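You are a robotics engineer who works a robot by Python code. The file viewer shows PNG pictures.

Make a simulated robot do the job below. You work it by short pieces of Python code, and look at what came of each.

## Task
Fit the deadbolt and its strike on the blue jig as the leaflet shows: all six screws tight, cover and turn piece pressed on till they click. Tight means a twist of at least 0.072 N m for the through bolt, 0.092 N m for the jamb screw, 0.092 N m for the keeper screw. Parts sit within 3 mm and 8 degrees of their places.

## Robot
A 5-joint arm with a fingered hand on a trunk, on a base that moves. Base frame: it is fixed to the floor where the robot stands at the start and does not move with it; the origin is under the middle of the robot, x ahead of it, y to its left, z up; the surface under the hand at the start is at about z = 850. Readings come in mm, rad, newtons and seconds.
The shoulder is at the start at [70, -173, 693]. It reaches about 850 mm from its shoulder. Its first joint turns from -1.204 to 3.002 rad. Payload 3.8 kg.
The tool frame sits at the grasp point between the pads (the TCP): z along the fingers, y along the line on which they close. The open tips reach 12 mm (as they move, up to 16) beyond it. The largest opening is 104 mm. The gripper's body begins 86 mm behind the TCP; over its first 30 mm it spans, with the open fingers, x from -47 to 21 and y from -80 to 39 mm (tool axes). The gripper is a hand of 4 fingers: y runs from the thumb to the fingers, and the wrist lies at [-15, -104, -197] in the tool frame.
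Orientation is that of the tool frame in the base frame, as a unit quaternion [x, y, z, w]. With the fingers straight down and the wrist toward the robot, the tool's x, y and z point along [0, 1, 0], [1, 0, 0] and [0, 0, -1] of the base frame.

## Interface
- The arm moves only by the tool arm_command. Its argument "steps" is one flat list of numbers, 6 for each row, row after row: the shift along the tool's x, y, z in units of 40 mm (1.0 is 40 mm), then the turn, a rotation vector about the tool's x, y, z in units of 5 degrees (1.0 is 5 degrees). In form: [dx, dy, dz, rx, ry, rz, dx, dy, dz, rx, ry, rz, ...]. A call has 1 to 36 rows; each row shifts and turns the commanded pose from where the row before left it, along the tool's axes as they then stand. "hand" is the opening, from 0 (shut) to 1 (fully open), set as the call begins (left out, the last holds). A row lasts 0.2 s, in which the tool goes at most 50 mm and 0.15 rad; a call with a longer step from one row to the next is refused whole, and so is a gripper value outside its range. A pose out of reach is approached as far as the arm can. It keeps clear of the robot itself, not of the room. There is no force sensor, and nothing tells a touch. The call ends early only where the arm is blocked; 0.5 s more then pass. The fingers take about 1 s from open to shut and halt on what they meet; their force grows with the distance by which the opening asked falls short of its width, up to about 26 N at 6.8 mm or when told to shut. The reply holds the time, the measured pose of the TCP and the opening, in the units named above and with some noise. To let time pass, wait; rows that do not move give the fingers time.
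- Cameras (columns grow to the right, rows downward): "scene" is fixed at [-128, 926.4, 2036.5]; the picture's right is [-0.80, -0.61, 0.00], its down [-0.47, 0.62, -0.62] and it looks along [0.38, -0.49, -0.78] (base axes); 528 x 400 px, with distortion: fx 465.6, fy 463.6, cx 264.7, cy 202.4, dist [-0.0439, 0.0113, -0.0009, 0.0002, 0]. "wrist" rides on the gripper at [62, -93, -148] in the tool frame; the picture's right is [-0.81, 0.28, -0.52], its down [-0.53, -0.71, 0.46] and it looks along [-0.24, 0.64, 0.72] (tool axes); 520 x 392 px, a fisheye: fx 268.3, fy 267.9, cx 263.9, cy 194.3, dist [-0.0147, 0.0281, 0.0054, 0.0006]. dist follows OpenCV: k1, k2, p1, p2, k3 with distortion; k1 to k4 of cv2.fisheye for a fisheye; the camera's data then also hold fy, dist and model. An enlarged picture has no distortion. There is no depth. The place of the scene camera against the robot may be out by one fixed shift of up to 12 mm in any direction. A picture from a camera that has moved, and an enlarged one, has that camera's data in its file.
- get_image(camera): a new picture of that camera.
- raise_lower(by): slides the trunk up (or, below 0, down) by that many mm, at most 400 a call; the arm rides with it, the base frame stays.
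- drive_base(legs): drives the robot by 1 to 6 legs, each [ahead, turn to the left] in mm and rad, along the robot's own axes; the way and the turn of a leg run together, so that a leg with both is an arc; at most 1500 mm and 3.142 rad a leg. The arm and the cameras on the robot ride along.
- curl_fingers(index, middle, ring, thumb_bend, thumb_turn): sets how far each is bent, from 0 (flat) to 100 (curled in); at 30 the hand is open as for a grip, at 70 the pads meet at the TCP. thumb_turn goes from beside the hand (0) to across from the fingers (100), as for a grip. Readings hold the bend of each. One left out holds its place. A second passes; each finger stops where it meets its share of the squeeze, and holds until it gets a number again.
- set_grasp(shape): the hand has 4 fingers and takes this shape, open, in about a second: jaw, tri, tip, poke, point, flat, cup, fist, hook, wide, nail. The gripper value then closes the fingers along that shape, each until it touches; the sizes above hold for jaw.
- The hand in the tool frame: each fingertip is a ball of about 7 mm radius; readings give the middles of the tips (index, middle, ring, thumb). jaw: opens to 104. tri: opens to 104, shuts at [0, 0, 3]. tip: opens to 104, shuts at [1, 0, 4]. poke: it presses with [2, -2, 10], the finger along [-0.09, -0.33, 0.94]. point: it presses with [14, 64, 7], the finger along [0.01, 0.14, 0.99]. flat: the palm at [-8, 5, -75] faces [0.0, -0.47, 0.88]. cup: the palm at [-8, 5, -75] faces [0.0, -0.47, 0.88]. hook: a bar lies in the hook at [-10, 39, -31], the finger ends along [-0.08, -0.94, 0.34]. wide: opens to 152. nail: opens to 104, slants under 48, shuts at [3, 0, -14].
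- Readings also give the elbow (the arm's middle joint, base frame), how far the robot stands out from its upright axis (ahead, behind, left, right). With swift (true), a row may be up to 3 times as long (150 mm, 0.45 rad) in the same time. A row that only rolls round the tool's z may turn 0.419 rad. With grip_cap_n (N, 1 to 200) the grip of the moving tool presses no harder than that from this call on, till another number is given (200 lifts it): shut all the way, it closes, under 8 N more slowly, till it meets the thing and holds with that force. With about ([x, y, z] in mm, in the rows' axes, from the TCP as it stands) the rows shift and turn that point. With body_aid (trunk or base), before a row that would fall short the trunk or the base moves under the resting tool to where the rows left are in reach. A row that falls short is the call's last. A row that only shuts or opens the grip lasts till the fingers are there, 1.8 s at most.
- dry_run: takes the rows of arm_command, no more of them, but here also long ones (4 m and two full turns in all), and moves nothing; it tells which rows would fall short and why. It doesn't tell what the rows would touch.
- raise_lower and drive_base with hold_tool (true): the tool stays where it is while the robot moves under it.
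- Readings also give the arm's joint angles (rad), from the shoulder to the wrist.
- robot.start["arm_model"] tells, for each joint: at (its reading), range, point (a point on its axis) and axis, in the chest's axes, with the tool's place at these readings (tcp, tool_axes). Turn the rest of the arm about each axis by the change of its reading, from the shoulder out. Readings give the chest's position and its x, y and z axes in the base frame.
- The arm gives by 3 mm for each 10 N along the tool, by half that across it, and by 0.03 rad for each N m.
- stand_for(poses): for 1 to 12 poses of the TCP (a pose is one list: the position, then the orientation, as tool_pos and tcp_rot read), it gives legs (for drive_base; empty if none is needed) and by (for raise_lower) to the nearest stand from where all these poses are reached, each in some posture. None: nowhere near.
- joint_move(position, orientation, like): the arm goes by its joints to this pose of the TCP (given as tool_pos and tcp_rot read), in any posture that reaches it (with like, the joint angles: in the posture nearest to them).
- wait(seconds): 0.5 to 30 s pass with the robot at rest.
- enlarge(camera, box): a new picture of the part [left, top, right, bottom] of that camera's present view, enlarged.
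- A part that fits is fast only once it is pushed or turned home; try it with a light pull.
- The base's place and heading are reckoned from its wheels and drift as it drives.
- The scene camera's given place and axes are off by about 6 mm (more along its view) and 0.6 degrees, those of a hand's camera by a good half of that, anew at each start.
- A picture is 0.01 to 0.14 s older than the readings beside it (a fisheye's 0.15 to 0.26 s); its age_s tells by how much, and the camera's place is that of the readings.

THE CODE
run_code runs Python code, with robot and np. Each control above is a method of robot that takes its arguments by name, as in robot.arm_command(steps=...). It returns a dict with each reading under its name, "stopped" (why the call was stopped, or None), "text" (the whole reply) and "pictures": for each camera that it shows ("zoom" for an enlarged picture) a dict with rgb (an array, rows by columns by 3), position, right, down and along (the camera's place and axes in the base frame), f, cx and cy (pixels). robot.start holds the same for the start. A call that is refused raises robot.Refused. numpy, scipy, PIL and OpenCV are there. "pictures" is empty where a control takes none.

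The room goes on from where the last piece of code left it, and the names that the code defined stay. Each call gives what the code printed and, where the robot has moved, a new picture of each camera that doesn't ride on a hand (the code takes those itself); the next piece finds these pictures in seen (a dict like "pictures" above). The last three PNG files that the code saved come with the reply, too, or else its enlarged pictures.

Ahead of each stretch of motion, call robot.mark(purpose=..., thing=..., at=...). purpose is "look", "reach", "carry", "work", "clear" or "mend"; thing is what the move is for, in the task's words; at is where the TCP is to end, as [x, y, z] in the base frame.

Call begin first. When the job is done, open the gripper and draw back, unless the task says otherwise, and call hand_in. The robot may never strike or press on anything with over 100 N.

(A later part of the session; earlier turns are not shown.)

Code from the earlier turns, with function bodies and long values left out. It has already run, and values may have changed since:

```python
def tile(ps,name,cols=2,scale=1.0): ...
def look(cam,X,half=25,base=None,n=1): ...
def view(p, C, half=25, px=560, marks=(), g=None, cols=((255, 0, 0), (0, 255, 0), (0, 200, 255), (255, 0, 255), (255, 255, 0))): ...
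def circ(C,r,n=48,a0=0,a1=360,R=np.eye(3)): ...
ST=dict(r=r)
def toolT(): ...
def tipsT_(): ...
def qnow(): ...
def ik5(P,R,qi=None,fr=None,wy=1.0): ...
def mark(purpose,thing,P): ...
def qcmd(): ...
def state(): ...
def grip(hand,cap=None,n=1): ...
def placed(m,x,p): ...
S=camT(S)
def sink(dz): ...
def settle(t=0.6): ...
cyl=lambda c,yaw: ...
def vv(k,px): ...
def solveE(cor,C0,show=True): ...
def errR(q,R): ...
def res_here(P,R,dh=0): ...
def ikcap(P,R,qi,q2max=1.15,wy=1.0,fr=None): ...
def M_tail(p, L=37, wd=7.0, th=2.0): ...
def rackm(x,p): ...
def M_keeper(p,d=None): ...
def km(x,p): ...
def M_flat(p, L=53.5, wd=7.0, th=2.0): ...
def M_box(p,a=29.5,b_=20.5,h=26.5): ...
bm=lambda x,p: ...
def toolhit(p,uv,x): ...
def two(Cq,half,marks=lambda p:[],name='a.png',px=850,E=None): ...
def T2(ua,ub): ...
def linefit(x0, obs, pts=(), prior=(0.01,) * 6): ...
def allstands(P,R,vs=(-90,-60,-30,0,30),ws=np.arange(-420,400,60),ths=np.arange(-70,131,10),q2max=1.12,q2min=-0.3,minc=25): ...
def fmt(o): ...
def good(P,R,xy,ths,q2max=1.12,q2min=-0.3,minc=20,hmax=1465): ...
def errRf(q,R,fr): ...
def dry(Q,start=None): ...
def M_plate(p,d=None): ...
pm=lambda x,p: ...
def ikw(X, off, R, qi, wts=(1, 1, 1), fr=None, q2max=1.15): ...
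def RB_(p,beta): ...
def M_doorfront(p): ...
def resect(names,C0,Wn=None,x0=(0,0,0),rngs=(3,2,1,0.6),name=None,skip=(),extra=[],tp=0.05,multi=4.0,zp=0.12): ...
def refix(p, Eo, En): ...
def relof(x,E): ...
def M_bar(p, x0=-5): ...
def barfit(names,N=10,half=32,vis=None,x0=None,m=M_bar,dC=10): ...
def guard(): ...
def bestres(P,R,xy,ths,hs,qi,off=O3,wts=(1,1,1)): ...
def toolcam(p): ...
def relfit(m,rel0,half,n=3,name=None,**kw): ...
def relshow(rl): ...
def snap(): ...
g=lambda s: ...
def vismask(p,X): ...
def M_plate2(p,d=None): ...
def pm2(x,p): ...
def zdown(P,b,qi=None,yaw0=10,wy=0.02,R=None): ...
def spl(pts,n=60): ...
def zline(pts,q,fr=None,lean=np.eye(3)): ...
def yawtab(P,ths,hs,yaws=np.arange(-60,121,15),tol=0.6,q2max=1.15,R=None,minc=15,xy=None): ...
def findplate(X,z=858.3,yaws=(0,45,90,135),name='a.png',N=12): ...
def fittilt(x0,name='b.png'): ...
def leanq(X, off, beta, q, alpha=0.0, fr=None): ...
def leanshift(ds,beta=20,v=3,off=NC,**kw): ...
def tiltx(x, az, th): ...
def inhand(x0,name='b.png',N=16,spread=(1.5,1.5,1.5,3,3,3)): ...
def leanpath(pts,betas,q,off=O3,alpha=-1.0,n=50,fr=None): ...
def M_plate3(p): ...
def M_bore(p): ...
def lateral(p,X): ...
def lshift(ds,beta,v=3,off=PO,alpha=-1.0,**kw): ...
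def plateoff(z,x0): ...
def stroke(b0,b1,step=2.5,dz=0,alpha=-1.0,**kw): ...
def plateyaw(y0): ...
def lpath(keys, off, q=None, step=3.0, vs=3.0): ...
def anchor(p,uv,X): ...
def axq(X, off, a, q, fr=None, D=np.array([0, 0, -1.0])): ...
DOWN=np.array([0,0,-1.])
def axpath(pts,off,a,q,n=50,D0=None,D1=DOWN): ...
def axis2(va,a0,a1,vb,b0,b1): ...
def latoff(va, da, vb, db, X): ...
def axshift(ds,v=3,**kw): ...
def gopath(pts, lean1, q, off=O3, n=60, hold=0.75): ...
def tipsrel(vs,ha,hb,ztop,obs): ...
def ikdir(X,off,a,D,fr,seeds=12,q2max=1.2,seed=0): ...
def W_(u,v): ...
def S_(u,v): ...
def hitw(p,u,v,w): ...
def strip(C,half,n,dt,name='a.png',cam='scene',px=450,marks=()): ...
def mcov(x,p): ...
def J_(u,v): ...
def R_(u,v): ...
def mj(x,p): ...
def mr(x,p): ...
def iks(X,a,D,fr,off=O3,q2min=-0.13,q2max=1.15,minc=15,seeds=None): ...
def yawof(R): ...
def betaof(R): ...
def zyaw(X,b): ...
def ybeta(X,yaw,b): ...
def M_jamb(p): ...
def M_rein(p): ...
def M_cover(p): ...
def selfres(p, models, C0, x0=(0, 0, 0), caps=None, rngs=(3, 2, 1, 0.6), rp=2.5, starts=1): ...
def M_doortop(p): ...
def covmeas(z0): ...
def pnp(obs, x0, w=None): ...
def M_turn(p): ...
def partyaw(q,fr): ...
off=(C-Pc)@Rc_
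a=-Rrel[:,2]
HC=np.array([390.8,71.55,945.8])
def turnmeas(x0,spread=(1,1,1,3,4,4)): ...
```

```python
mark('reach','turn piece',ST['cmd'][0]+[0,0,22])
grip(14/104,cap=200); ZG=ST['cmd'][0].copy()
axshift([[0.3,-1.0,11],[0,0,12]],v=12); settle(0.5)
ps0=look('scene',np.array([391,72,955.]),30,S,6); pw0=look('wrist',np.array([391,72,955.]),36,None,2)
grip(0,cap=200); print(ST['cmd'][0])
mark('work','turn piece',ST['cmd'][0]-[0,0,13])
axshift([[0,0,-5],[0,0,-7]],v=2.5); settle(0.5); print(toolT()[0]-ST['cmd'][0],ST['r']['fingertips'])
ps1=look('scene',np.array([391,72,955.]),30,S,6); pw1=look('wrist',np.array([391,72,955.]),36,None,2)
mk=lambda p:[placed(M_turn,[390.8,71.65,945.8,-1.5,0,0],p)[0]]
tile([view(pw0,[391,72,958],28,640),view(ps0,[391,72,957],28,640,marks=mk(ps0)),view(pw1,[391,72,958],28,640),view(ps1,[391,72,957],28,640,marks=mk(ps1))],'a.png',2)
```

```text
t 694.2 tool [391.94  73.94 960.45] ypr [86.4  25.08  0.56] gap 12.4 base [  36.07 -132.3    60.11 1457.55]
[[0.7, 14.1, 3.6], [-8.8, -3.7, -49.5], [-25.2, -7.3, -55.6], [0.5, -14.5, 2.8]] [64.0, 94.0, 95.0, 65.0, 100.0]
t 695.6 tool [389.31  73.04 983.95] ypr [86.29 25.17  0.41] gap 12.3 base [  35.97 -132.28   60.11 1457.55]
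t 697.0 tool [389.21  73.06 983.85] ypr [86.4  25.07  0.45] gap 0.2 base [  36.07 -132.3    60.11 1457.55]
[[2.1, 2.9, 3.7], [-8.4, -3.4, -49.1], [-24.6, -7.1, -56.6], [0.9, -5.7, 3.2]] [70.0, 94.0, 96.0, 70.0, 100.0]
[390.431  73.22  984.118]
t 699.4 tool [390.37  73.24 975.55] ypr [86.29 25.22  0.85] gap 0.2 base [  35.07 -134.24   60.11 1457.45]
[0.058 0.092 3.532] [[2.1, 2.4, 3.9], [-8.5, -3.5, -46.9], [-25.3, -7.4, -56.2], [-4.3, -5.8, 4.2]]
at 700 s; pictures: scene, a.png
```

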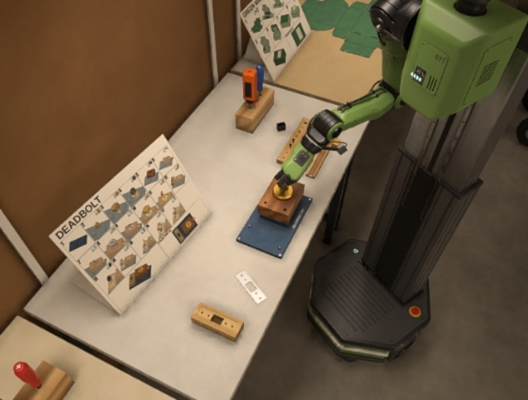

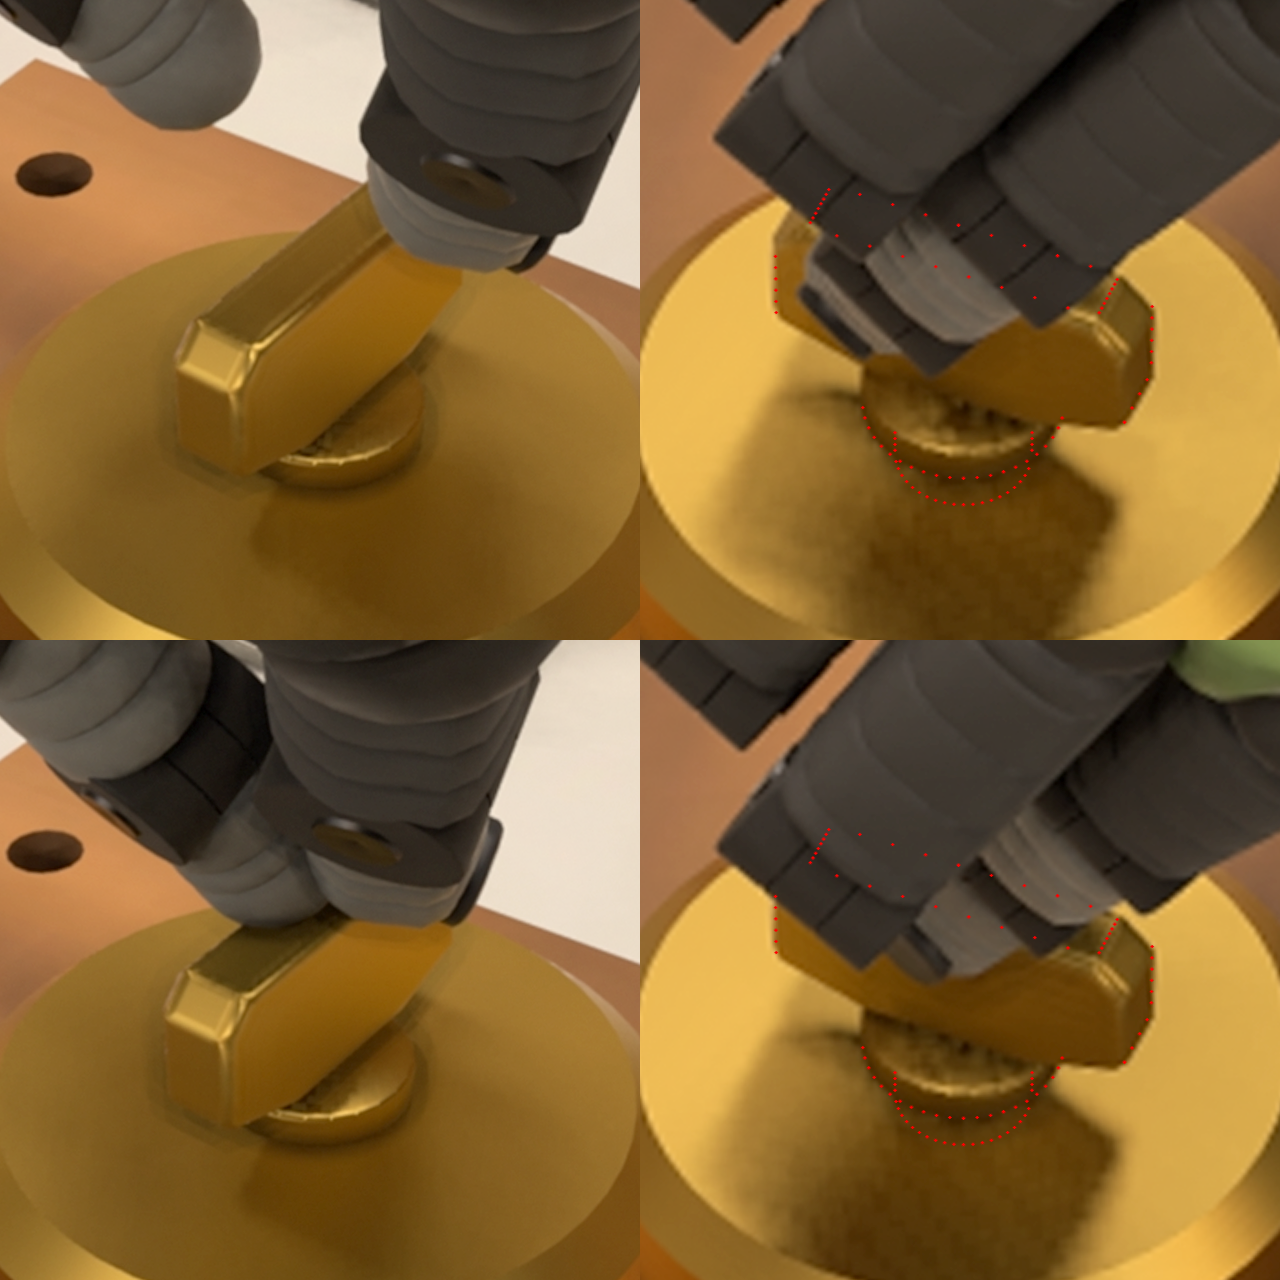

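```python
axshift([[0,0,-2.8]],v=3); settle(0.5); print(toolT()[0]-ST['cmd'][0],ST['r']['fingertips'])
mark('reach','turn piece',ZG+[0,0,4])
axshift([[0,0,13]],v=13); grip(15/104)
axshift([[0,0,-16.5]],v=6); print(ST['cmd'][0]-ZG)
grip(0,cap=4); settle(0.5); print(ST['r']['finger_gap'],ST['r']['fingertips'])
mark('work','turn piece',ZG+[0,0,9])
axshift([[0,0,4.5]],v=1.5); settle(0.5); print(toolT()[0]-ST['cmd'][0],ST['r']['finger_gap'],ST['r']['fingertips'])
ps1=look('scene',np.array([391,72,955.]),30,S,6); pw1=look('wrist',np.array([391,72,955.]),36,None,2)
tile([view(pw1,[391,72,958],28,800),view(ps1,[391,72,957],28,800,marks=mk(ps1))],'a.png',2)
```

```text
t 700.3 tool [390.66  73.69 975.15] ypr [86.4  25.23  0.99] gap 0.2 base [  34.56 -134.24   60.11 1457.55]
[0.253 0.563 5.632] [[2.4, 2.9, 2.8], [-8.5, -3.5, -46.9], [-25.3, -7.4, -56.2], [-4.5, -8.0, 4.3]]
t 701.5 tool [390.33  73.55 981.95] ypr [86.4  25.07  0.45] gap 0.2 base [  36.05 -134.44   60.11 1457.05]
t 703.0 tool [390.37  73.75 982.05] ypr [86.4  25.07  0.45] gap 13.8 base [  35.95 -134.42   60.11 1457.25]
[[0.1, 14.2, 3.8], [-8.5, -3.5, -46.9], [-25.3, -7.4, -56.2], [-0.4, -14.9, 2.2]] [63.0, 93.0, 95.0, 65.0, 100.0]
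t 703.9 tool [391.98  73.63 966.35] ypr [86.4  25.07  0.45] gap 13.9 base [  35.95 -134.42   60.11 1457.25]
[ 0.3 -1.   4.7]
t 705.2 tool [391.68  73.18 966.45] ypr [86.4  25.07  0.45] gap 1.5 base [  35.7  -134.67   60.1  1457.25]
[[1.3, 8.5, 3.7], [-7.8, -2.7, -52.6], [-25.4, -6.9, -60.9], [-0.6, -10.7, 3.2]] [67.0, 96.0, 98.0, 69.0, 100.0]
1.1 [[1.3, 8.5, 3.7], [-8.0, -2.8, -54.6], [-24.1, -6.0, -62.2], [-0.6, -10.7, 3.2]]
t 706.6 tool [390.37  73.75 971.15] ypr [86.4  25.17  0.44] gap 0.6 base [  35.85 -134.4    60.11 1457.25]
[-0.118  0.228  0.432] 0.6 [[1.3, 8.5, 3.7], [-8.0, -2.8, -54.6], [-24.1, -6.0, -62.2], [0.5, -11.3, 4.8]]
at 707 s; pictures: scene, a.png
```

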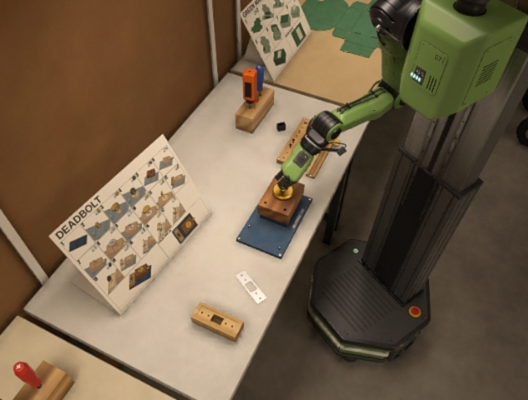

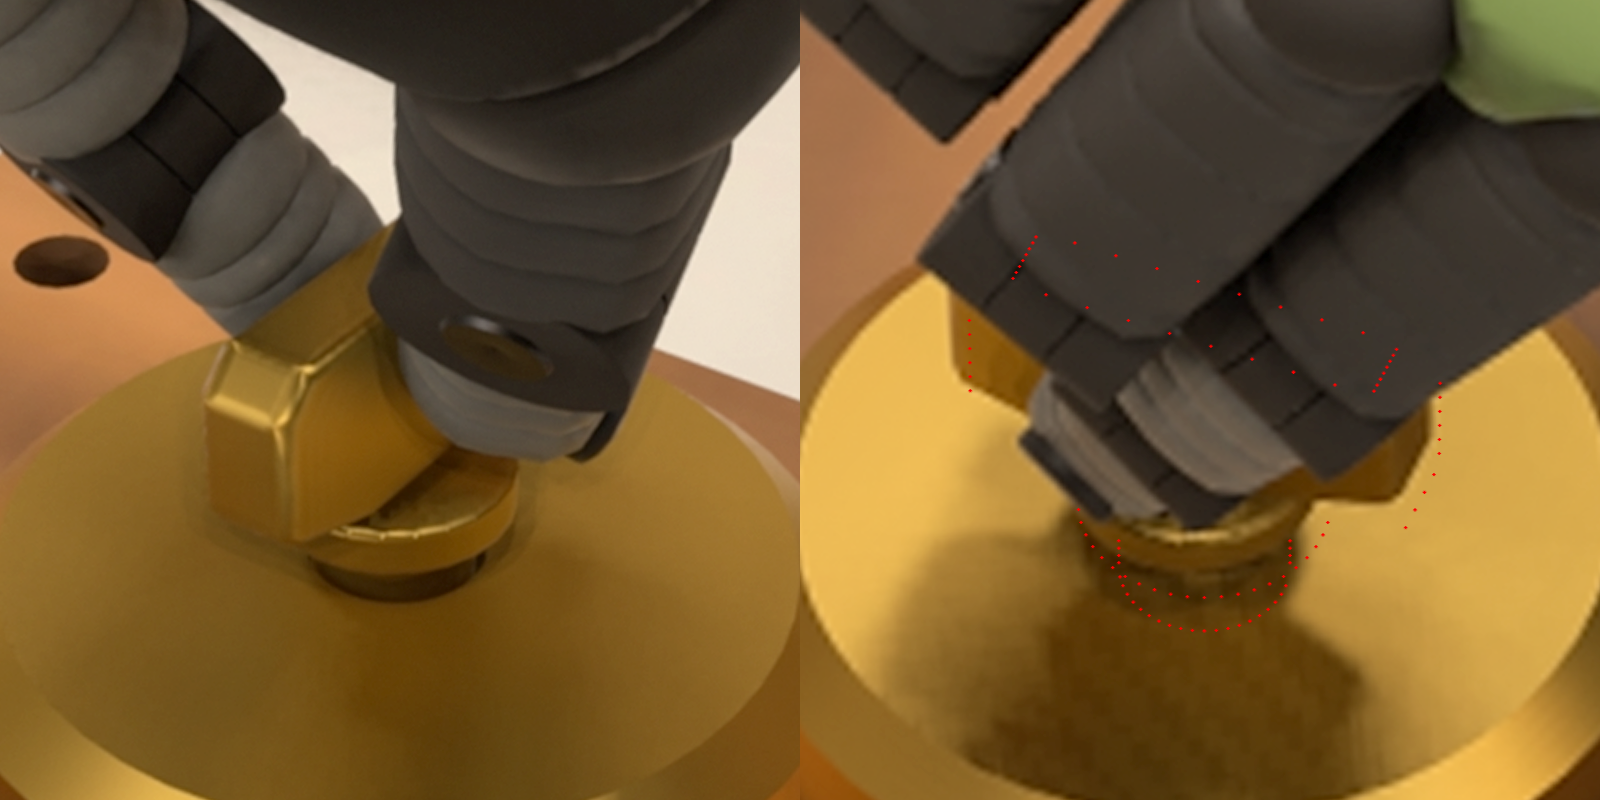

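```python
import inspect
state()
print(a,off,HC,ZG)
```

```text
t 707.1 tool [390.31  73.45 970.75] ypr [86.4  25.08  0.56] gap 0.6 base [  35.87 -134.3    60.11 1457.25]
[ 0.44  -0.038  0.897] [ 8.838 -1.875 16.003] [390.8   71.55 945.8 ] [390.127  74.223 961.118]
at 707 s; pictures: none, as the robot has not moved
```

View /workdir/runs/start0/leaflet.png

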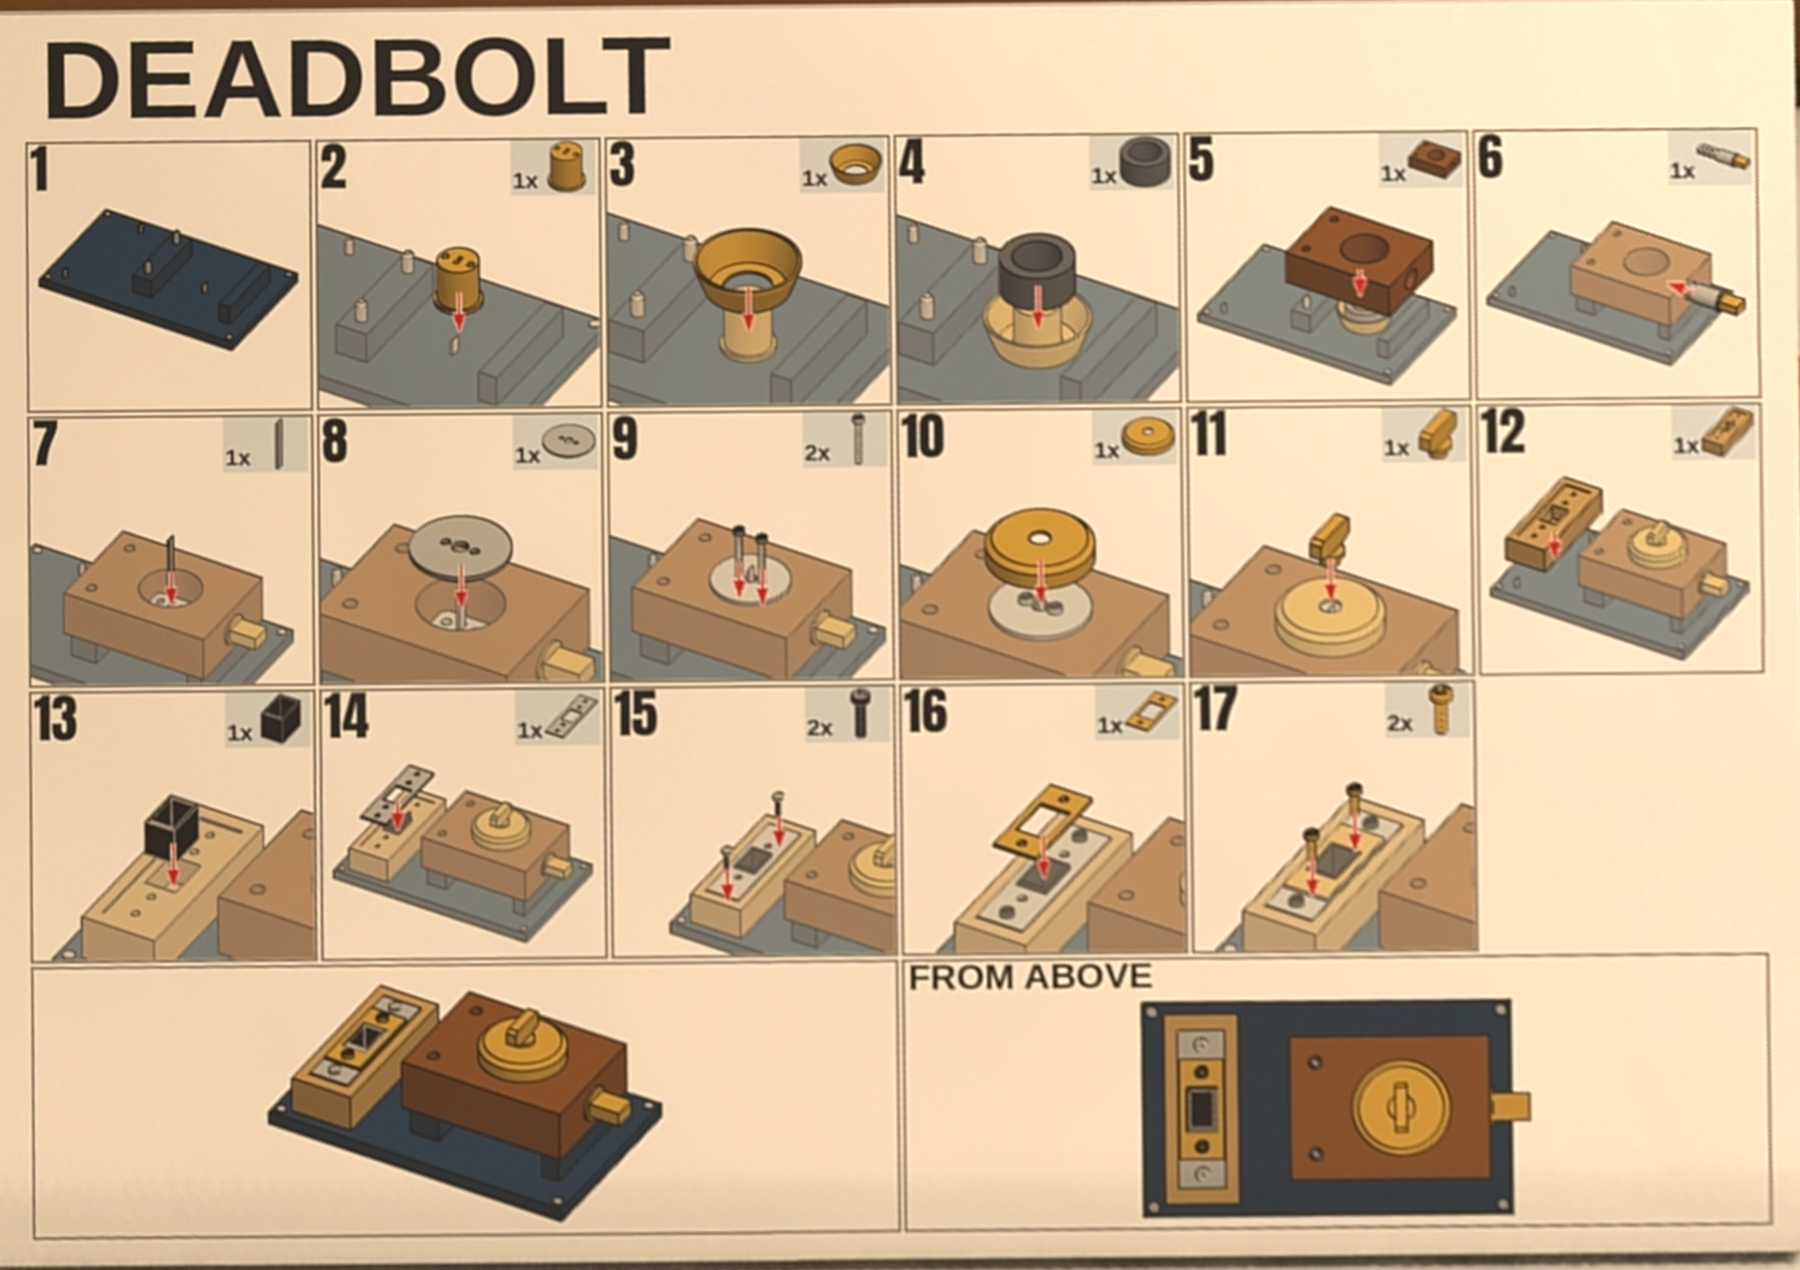

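```python
vs=two([390.8,71.7,957],30,marks=mk,px=900)
print(ST['E'])
```

```text
(array([391.,  72., 945.]), array([0., 0., 1., 0., 0., 0.]))
at 707 s; pictures: a.png
```

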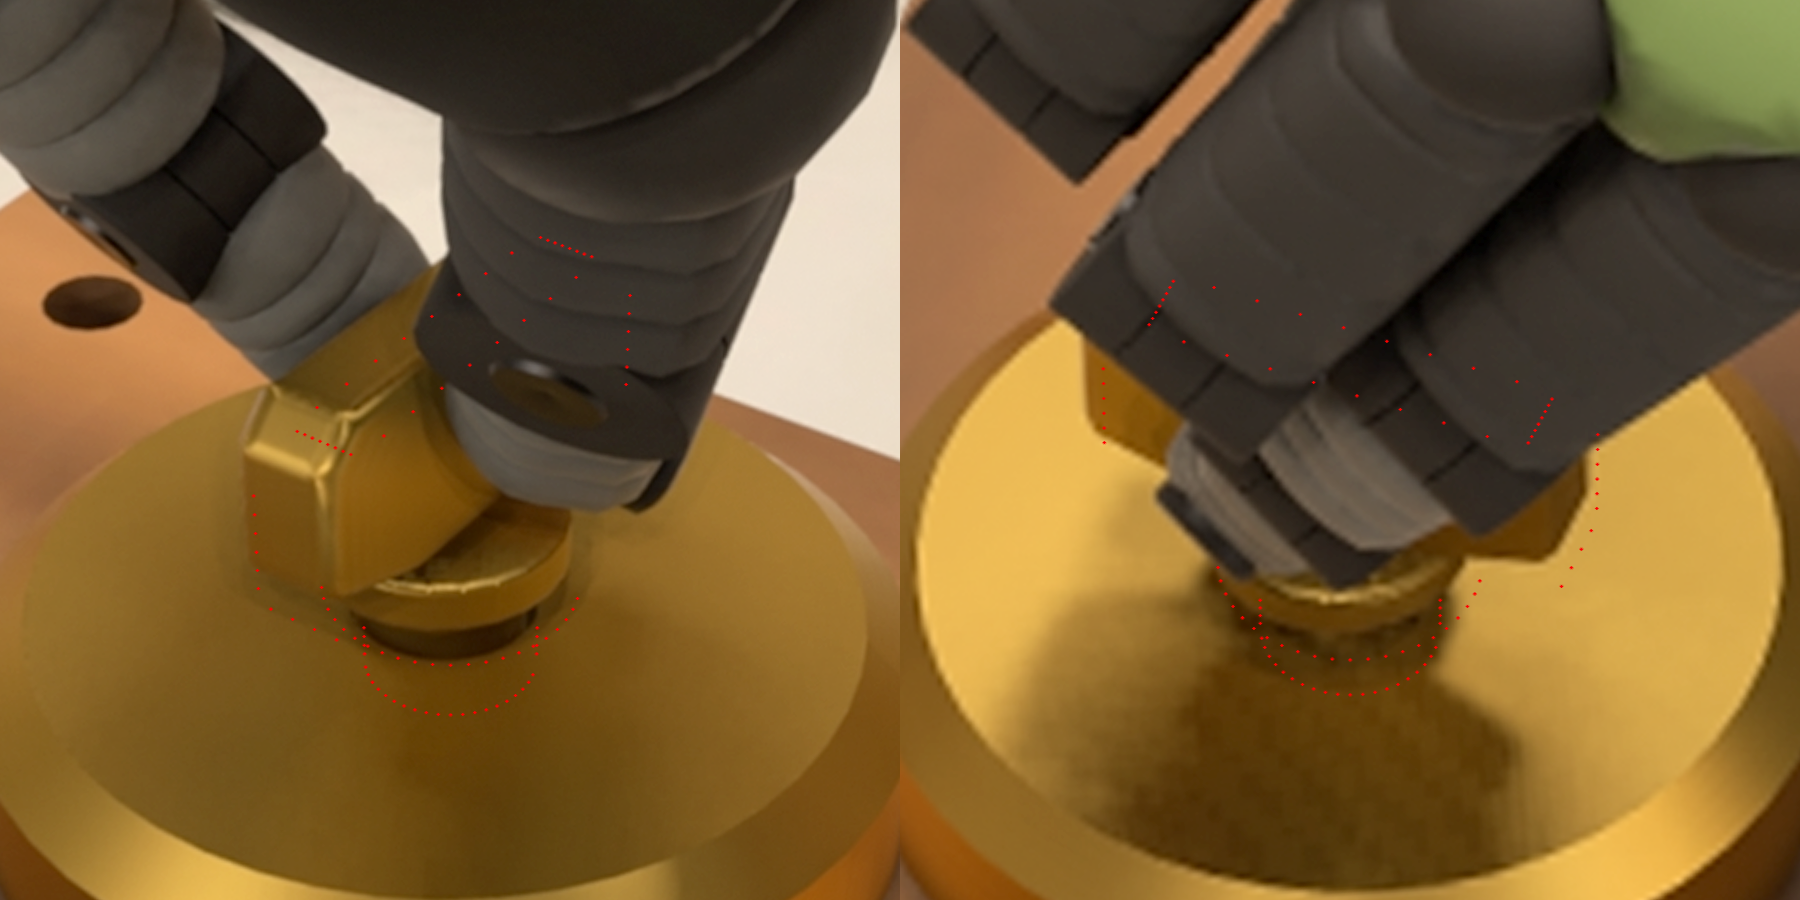

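```python
P,R=ST['cmd']; mark('mend','turn piece',P+[0,0,9])
sink(-9); settle(0.6)
print(tipsT_())
vs=two([390.8,71.7,952],16,marks=lambda p:[circ([390.85,71.9,945.8],6.5)[0]] if False else [],px=900)
```

```text
t 708.0 tool [392.84  72.34 978.45] ypr [86.4  25.25  0.31] gap 0.6 base [  35.83 -133.98   60.11 1466.25]
[[ 393.762   80.937  975.272]
 [ 375.869   68.5   1031.292]
 [ 386.791   64.189 1045.052]
 [ 393.89    61.138  973.9  ]]
at 709 s; pictures: scene, a.png
```

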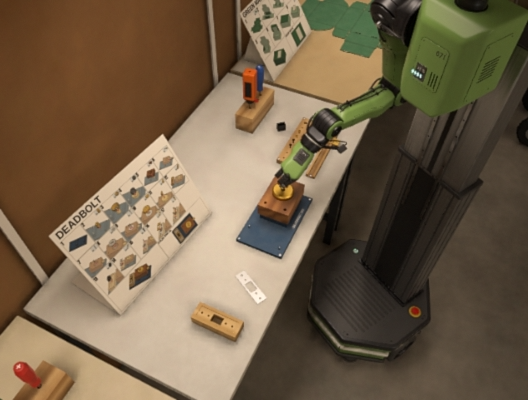

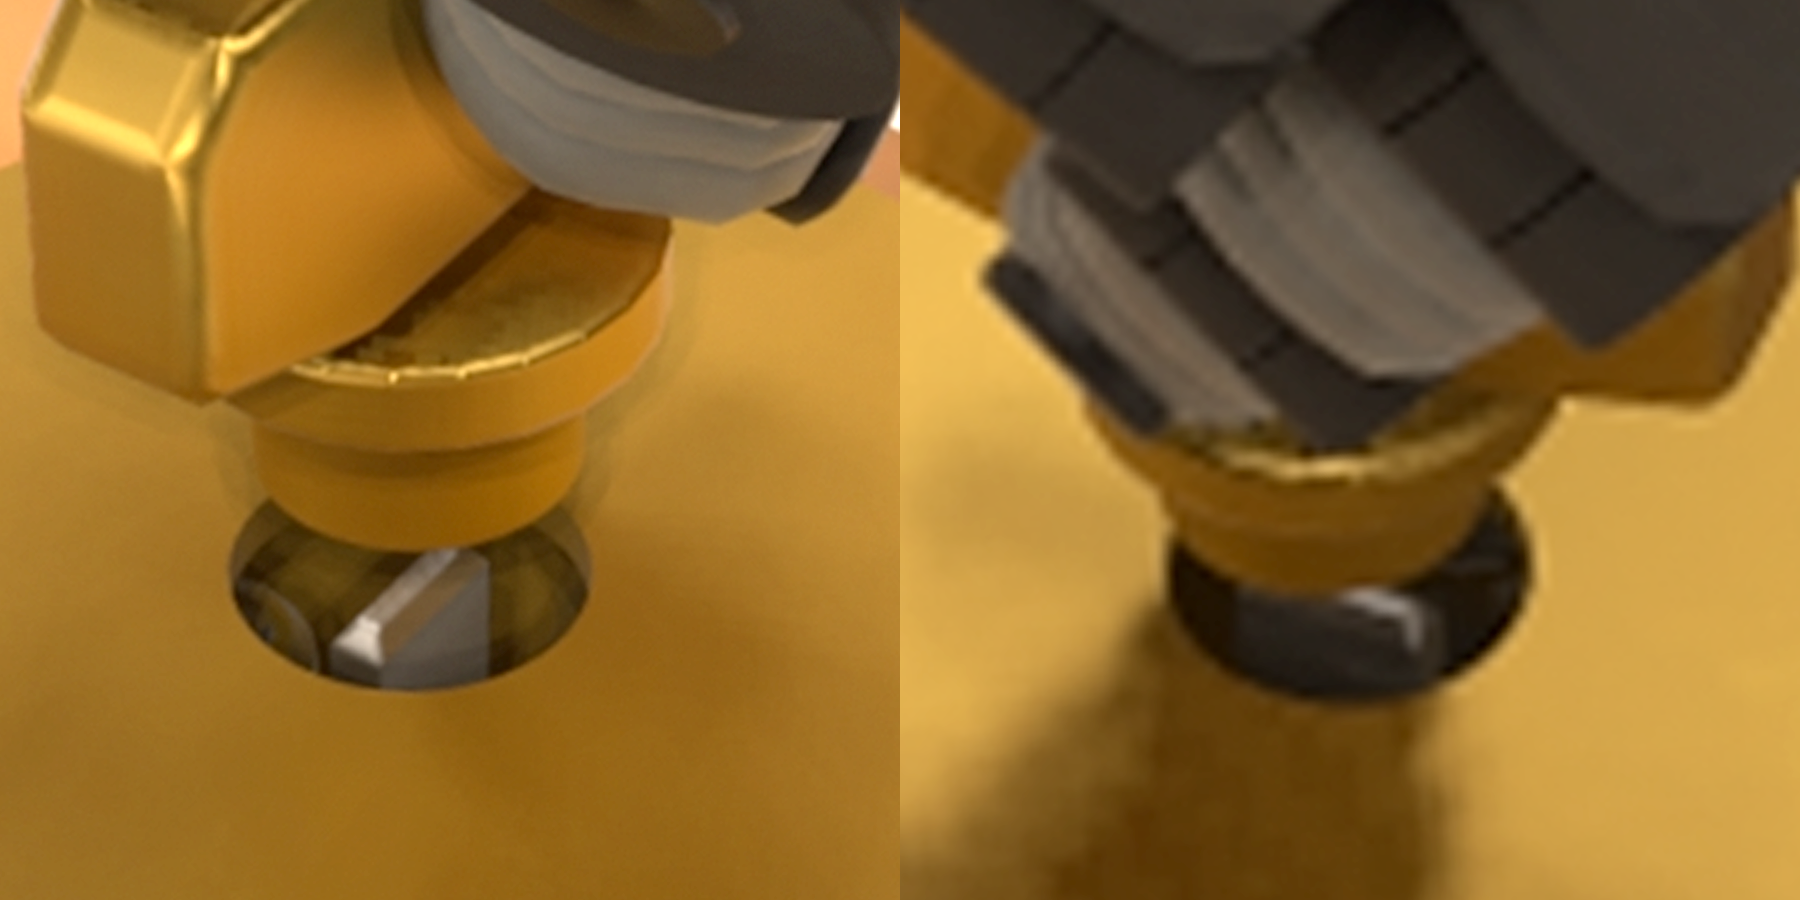

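```python
print(latoff(vs[0],7,vs[1],-25,np.array([390.8,71.7,949])))
x,vs2=turnmeas([391.5,71.6,957,-1.5,0,0],spread=(1,1,1.5,3,4,4))
print(x, ST['cmd'][0], toolT()[0], qnow(), ik5(*ST['cmd'],qnow()))
print(ST['r']['text'])
```

```text
[0.854 0.26 ]
selfres [-0.98  0.98  1.68 -0.    0.01 -0.  ] score 0.54 n 114
  score 0.485 [391.7   72.15 958.1    0.08  -1.2   -0.91]
  score 0.485 [391.71  72.13 958.08  -0.32  -0.89  -0.88]
  score 0.485 [391.73  72.13 958.07  -0.18  -1.04  -1.02]
[391.699  72.145 958.097   0.083  -1.198  -0.909] [390.428  73.223 979.318] [392.841  72.336 978.85 ] [-0.482  0.105  2.18  -0.899 -0.525] [-0.483  0.099  2.18  -0.894 -0.537]
time_s: 708.5
tool_pos: [381.5, 143.4, 978.6]
tcp_rot: [-0.065, 0.972, 0.034, 0.223]
finger_gap: 0.6
shape: tip
bend: [68.0, 98.0, 99.0, 69.0, 100.0]
fingertips: [[1.3, 8.5, 3.7], [-8.0, -2.8, -54.6], [-24.1, -6.0, -62.2], [0.5, -11.3, 4.8]]
joint angles: [-0.482, 0.105, 0.0, 2.18, 0.0, -0.899, -0.525]
elbow: [245.5, -252.1, 1150.4]
trunk travel left (down, up): [-918.0, 22.0]
robot x, y, heading: [67.2, -125.9, 1.244]
stands out: [390.0, 272.0, 309.0, 309.0]
chest position: [71.6, -128.6, 1465.9]
chest axes: [[0.3197, 0.9475, 0.0], [-0.9475, 0.3197, 0.0002], [0.0002, 0.0, 1.0]]
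at 709 s; pictures: a.png
```

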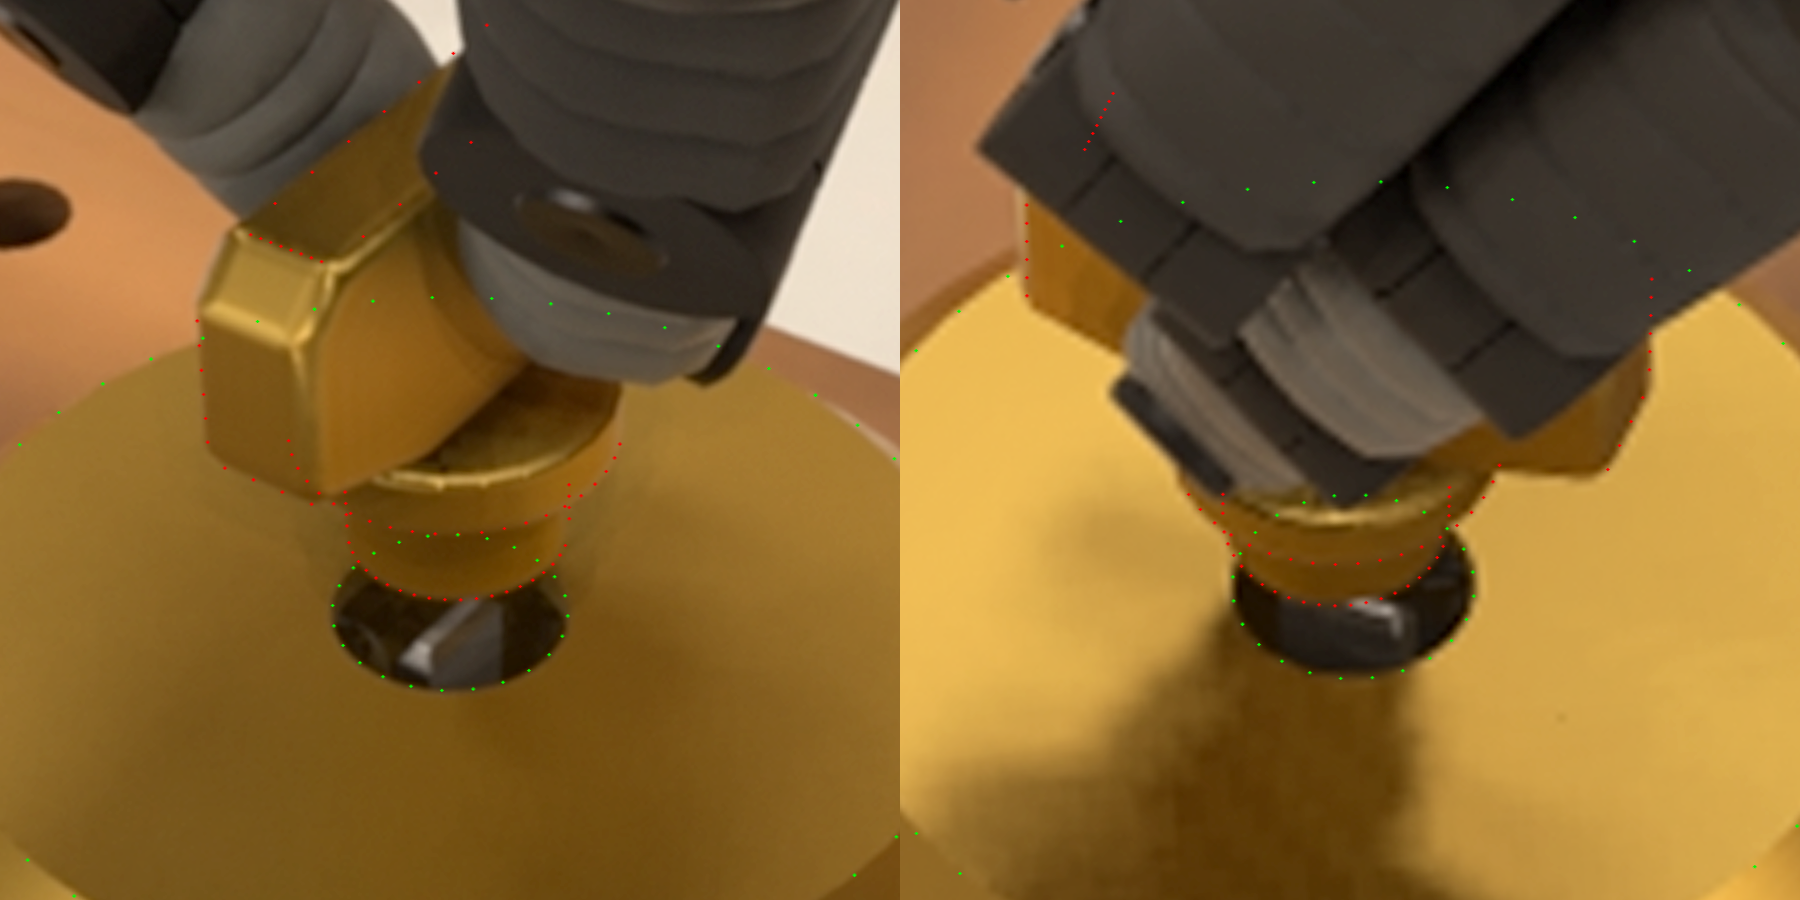

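```python
old=ST['cmd'][0].copy(); q=qcmd(); print(old,ST['cmd'][0],q)
P,R=ST['cmd']; a=R.T@DOWN; off=R.T@(np.array([391.7,72.15,958.1])-P); print(a,off)
mark('mend','turn piece',P+[-0.9,-0.4,-12.3])
axshift([[-0.9,-0.45,-3.8]],v=2); settle(0.6)
vs=two([390.8,71.7,947],11,px=900)
```

```text
[390.428  73.223 979.318] [391.66   73.315 979.654] [-0.481  0.102  2.18  -0.897 -0.534]
[ 0.441 -0.037  0.897] [ 9.4   -1.957 19.333]
t 709.2 tool [390.94  73.02 974.95] ypr [86.4  25.07  0.45] gap 0.6 base [  35.74 -133.97   60.11 1466.15]
at 710 s; pictures: scene, a.png
```

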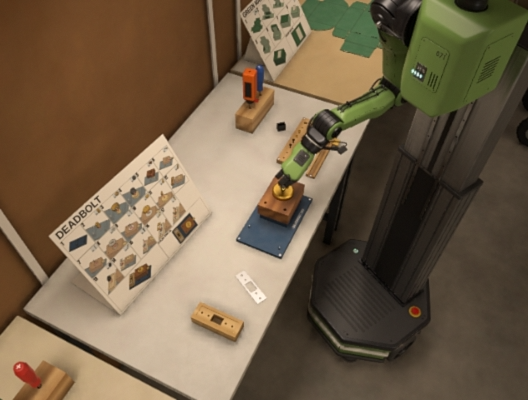

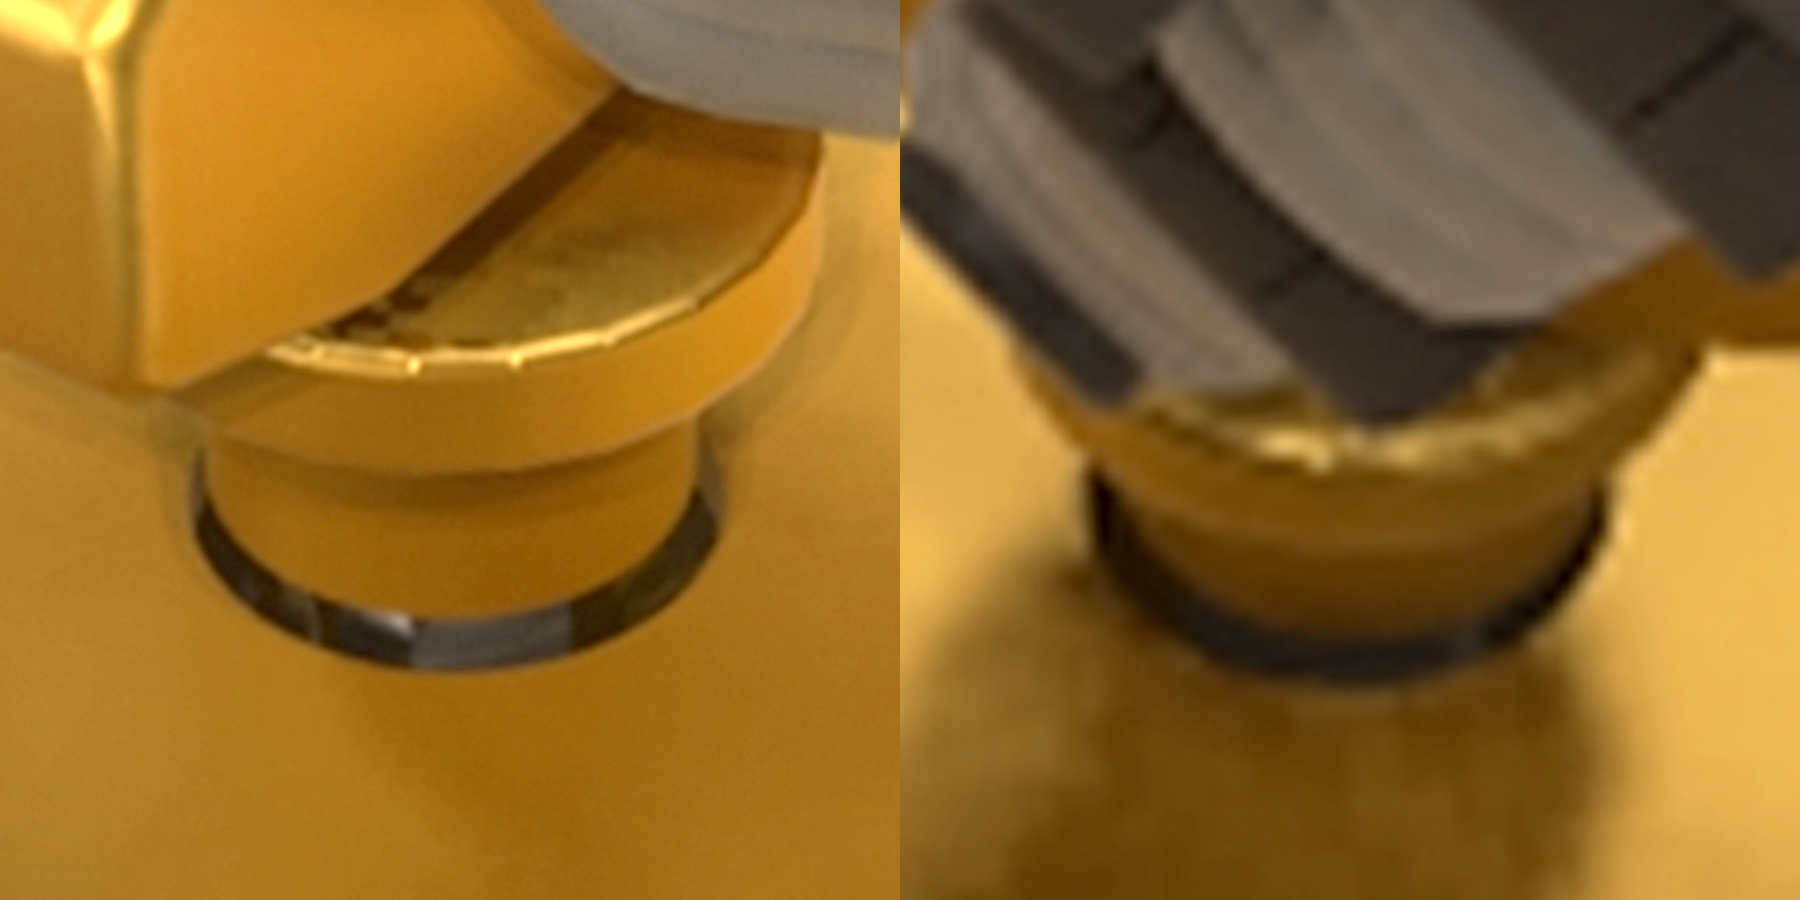

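```python
axshift([[0.05,-0.15,-8.3]],v=2); settle(0.6)
print(ST['cmd'][0],ST['r']['fingertips'])
vs=two([390.8,71.7,949],14,px=900,marks=mk)
```

```text
t 711.4 tool [391.    73.31 966.75] ypr [86.65 25.42  0.79] gap 0.5 base [  35.48 -134.22   60.11 1466.15]
[390.807  72.715 967.554] [[1.3, 8.5, 3.7], [-8.0, -2.8, -54.6], [-24.1, -6.0, -62.2], [0.5, -11.3, 4.8]]
at 712 s; pictures: scene, a.png
```

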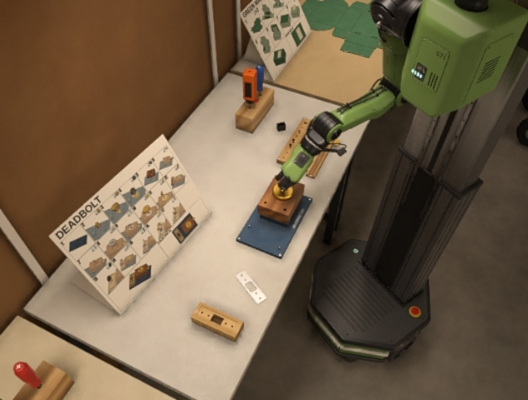

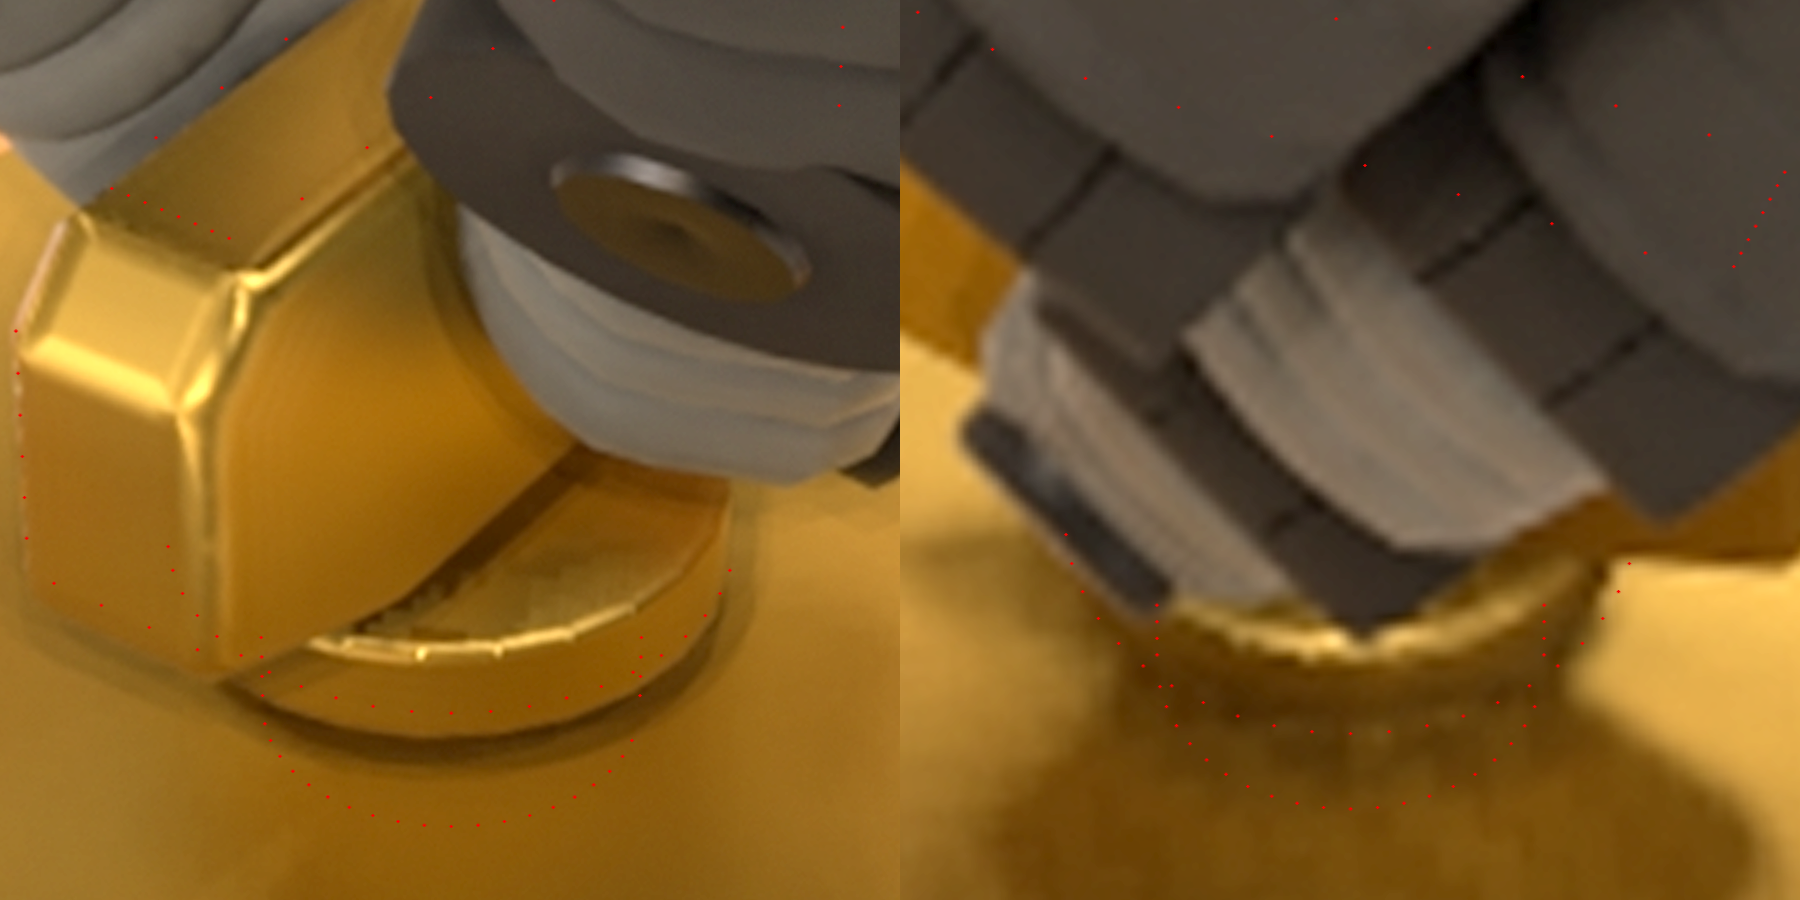

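```python
Z11=ST['cmd'][0].copy(); mark('work','turn piece',Z11+[0,0,-3])
def defl():
    P,R=toolT(); d=P-ST['cmd'][0]; print('cmd',ST['cmd'][0].round(2),'defl',d.round(2),'tips',ST['r']['fingertips'],ST['r']['bend']); return d
grip(0,cap=200)
axshift([[1.2,0,-9]],v=1.5); settle(0.6); defl()
vs=two([390.8,71.7,949],14,px=900,marks=mk)
```

```text
t 712.6 tool [391.11  73.39 966.35] ypr [86.52 25.29  0.67] gap 0.9 base [  35.81 -134.08   60.11 1466.15]
[[1.5, 7.5, 3.9], [-7.9, -3.1, -56.4], [-25.3, -5.3, -62.5], [-0.9, -8.6, 3.1]] [69.0, 99.0, 100.0, 69.0, 100.0]
t 714.4 tool [390.98  73.73 966.35] ypr [86.53 25.56  1.08] gap 0.0 base [  33.25 -134.69   60.11 1466.05]
cmd [392.01  72.71 958.55] defl [-0.84  0.97  7.8 ] tips [[2.6, 6.9, 4.4], [-8.3, -3.2, -58.3], [-25.7, -4.3, -65.4], [-2.2, -9.1, 3.5]] [69.0, 100.0, 100.0, 69.0, 100.0]
at 715 s; pictures: scene, a.png
```

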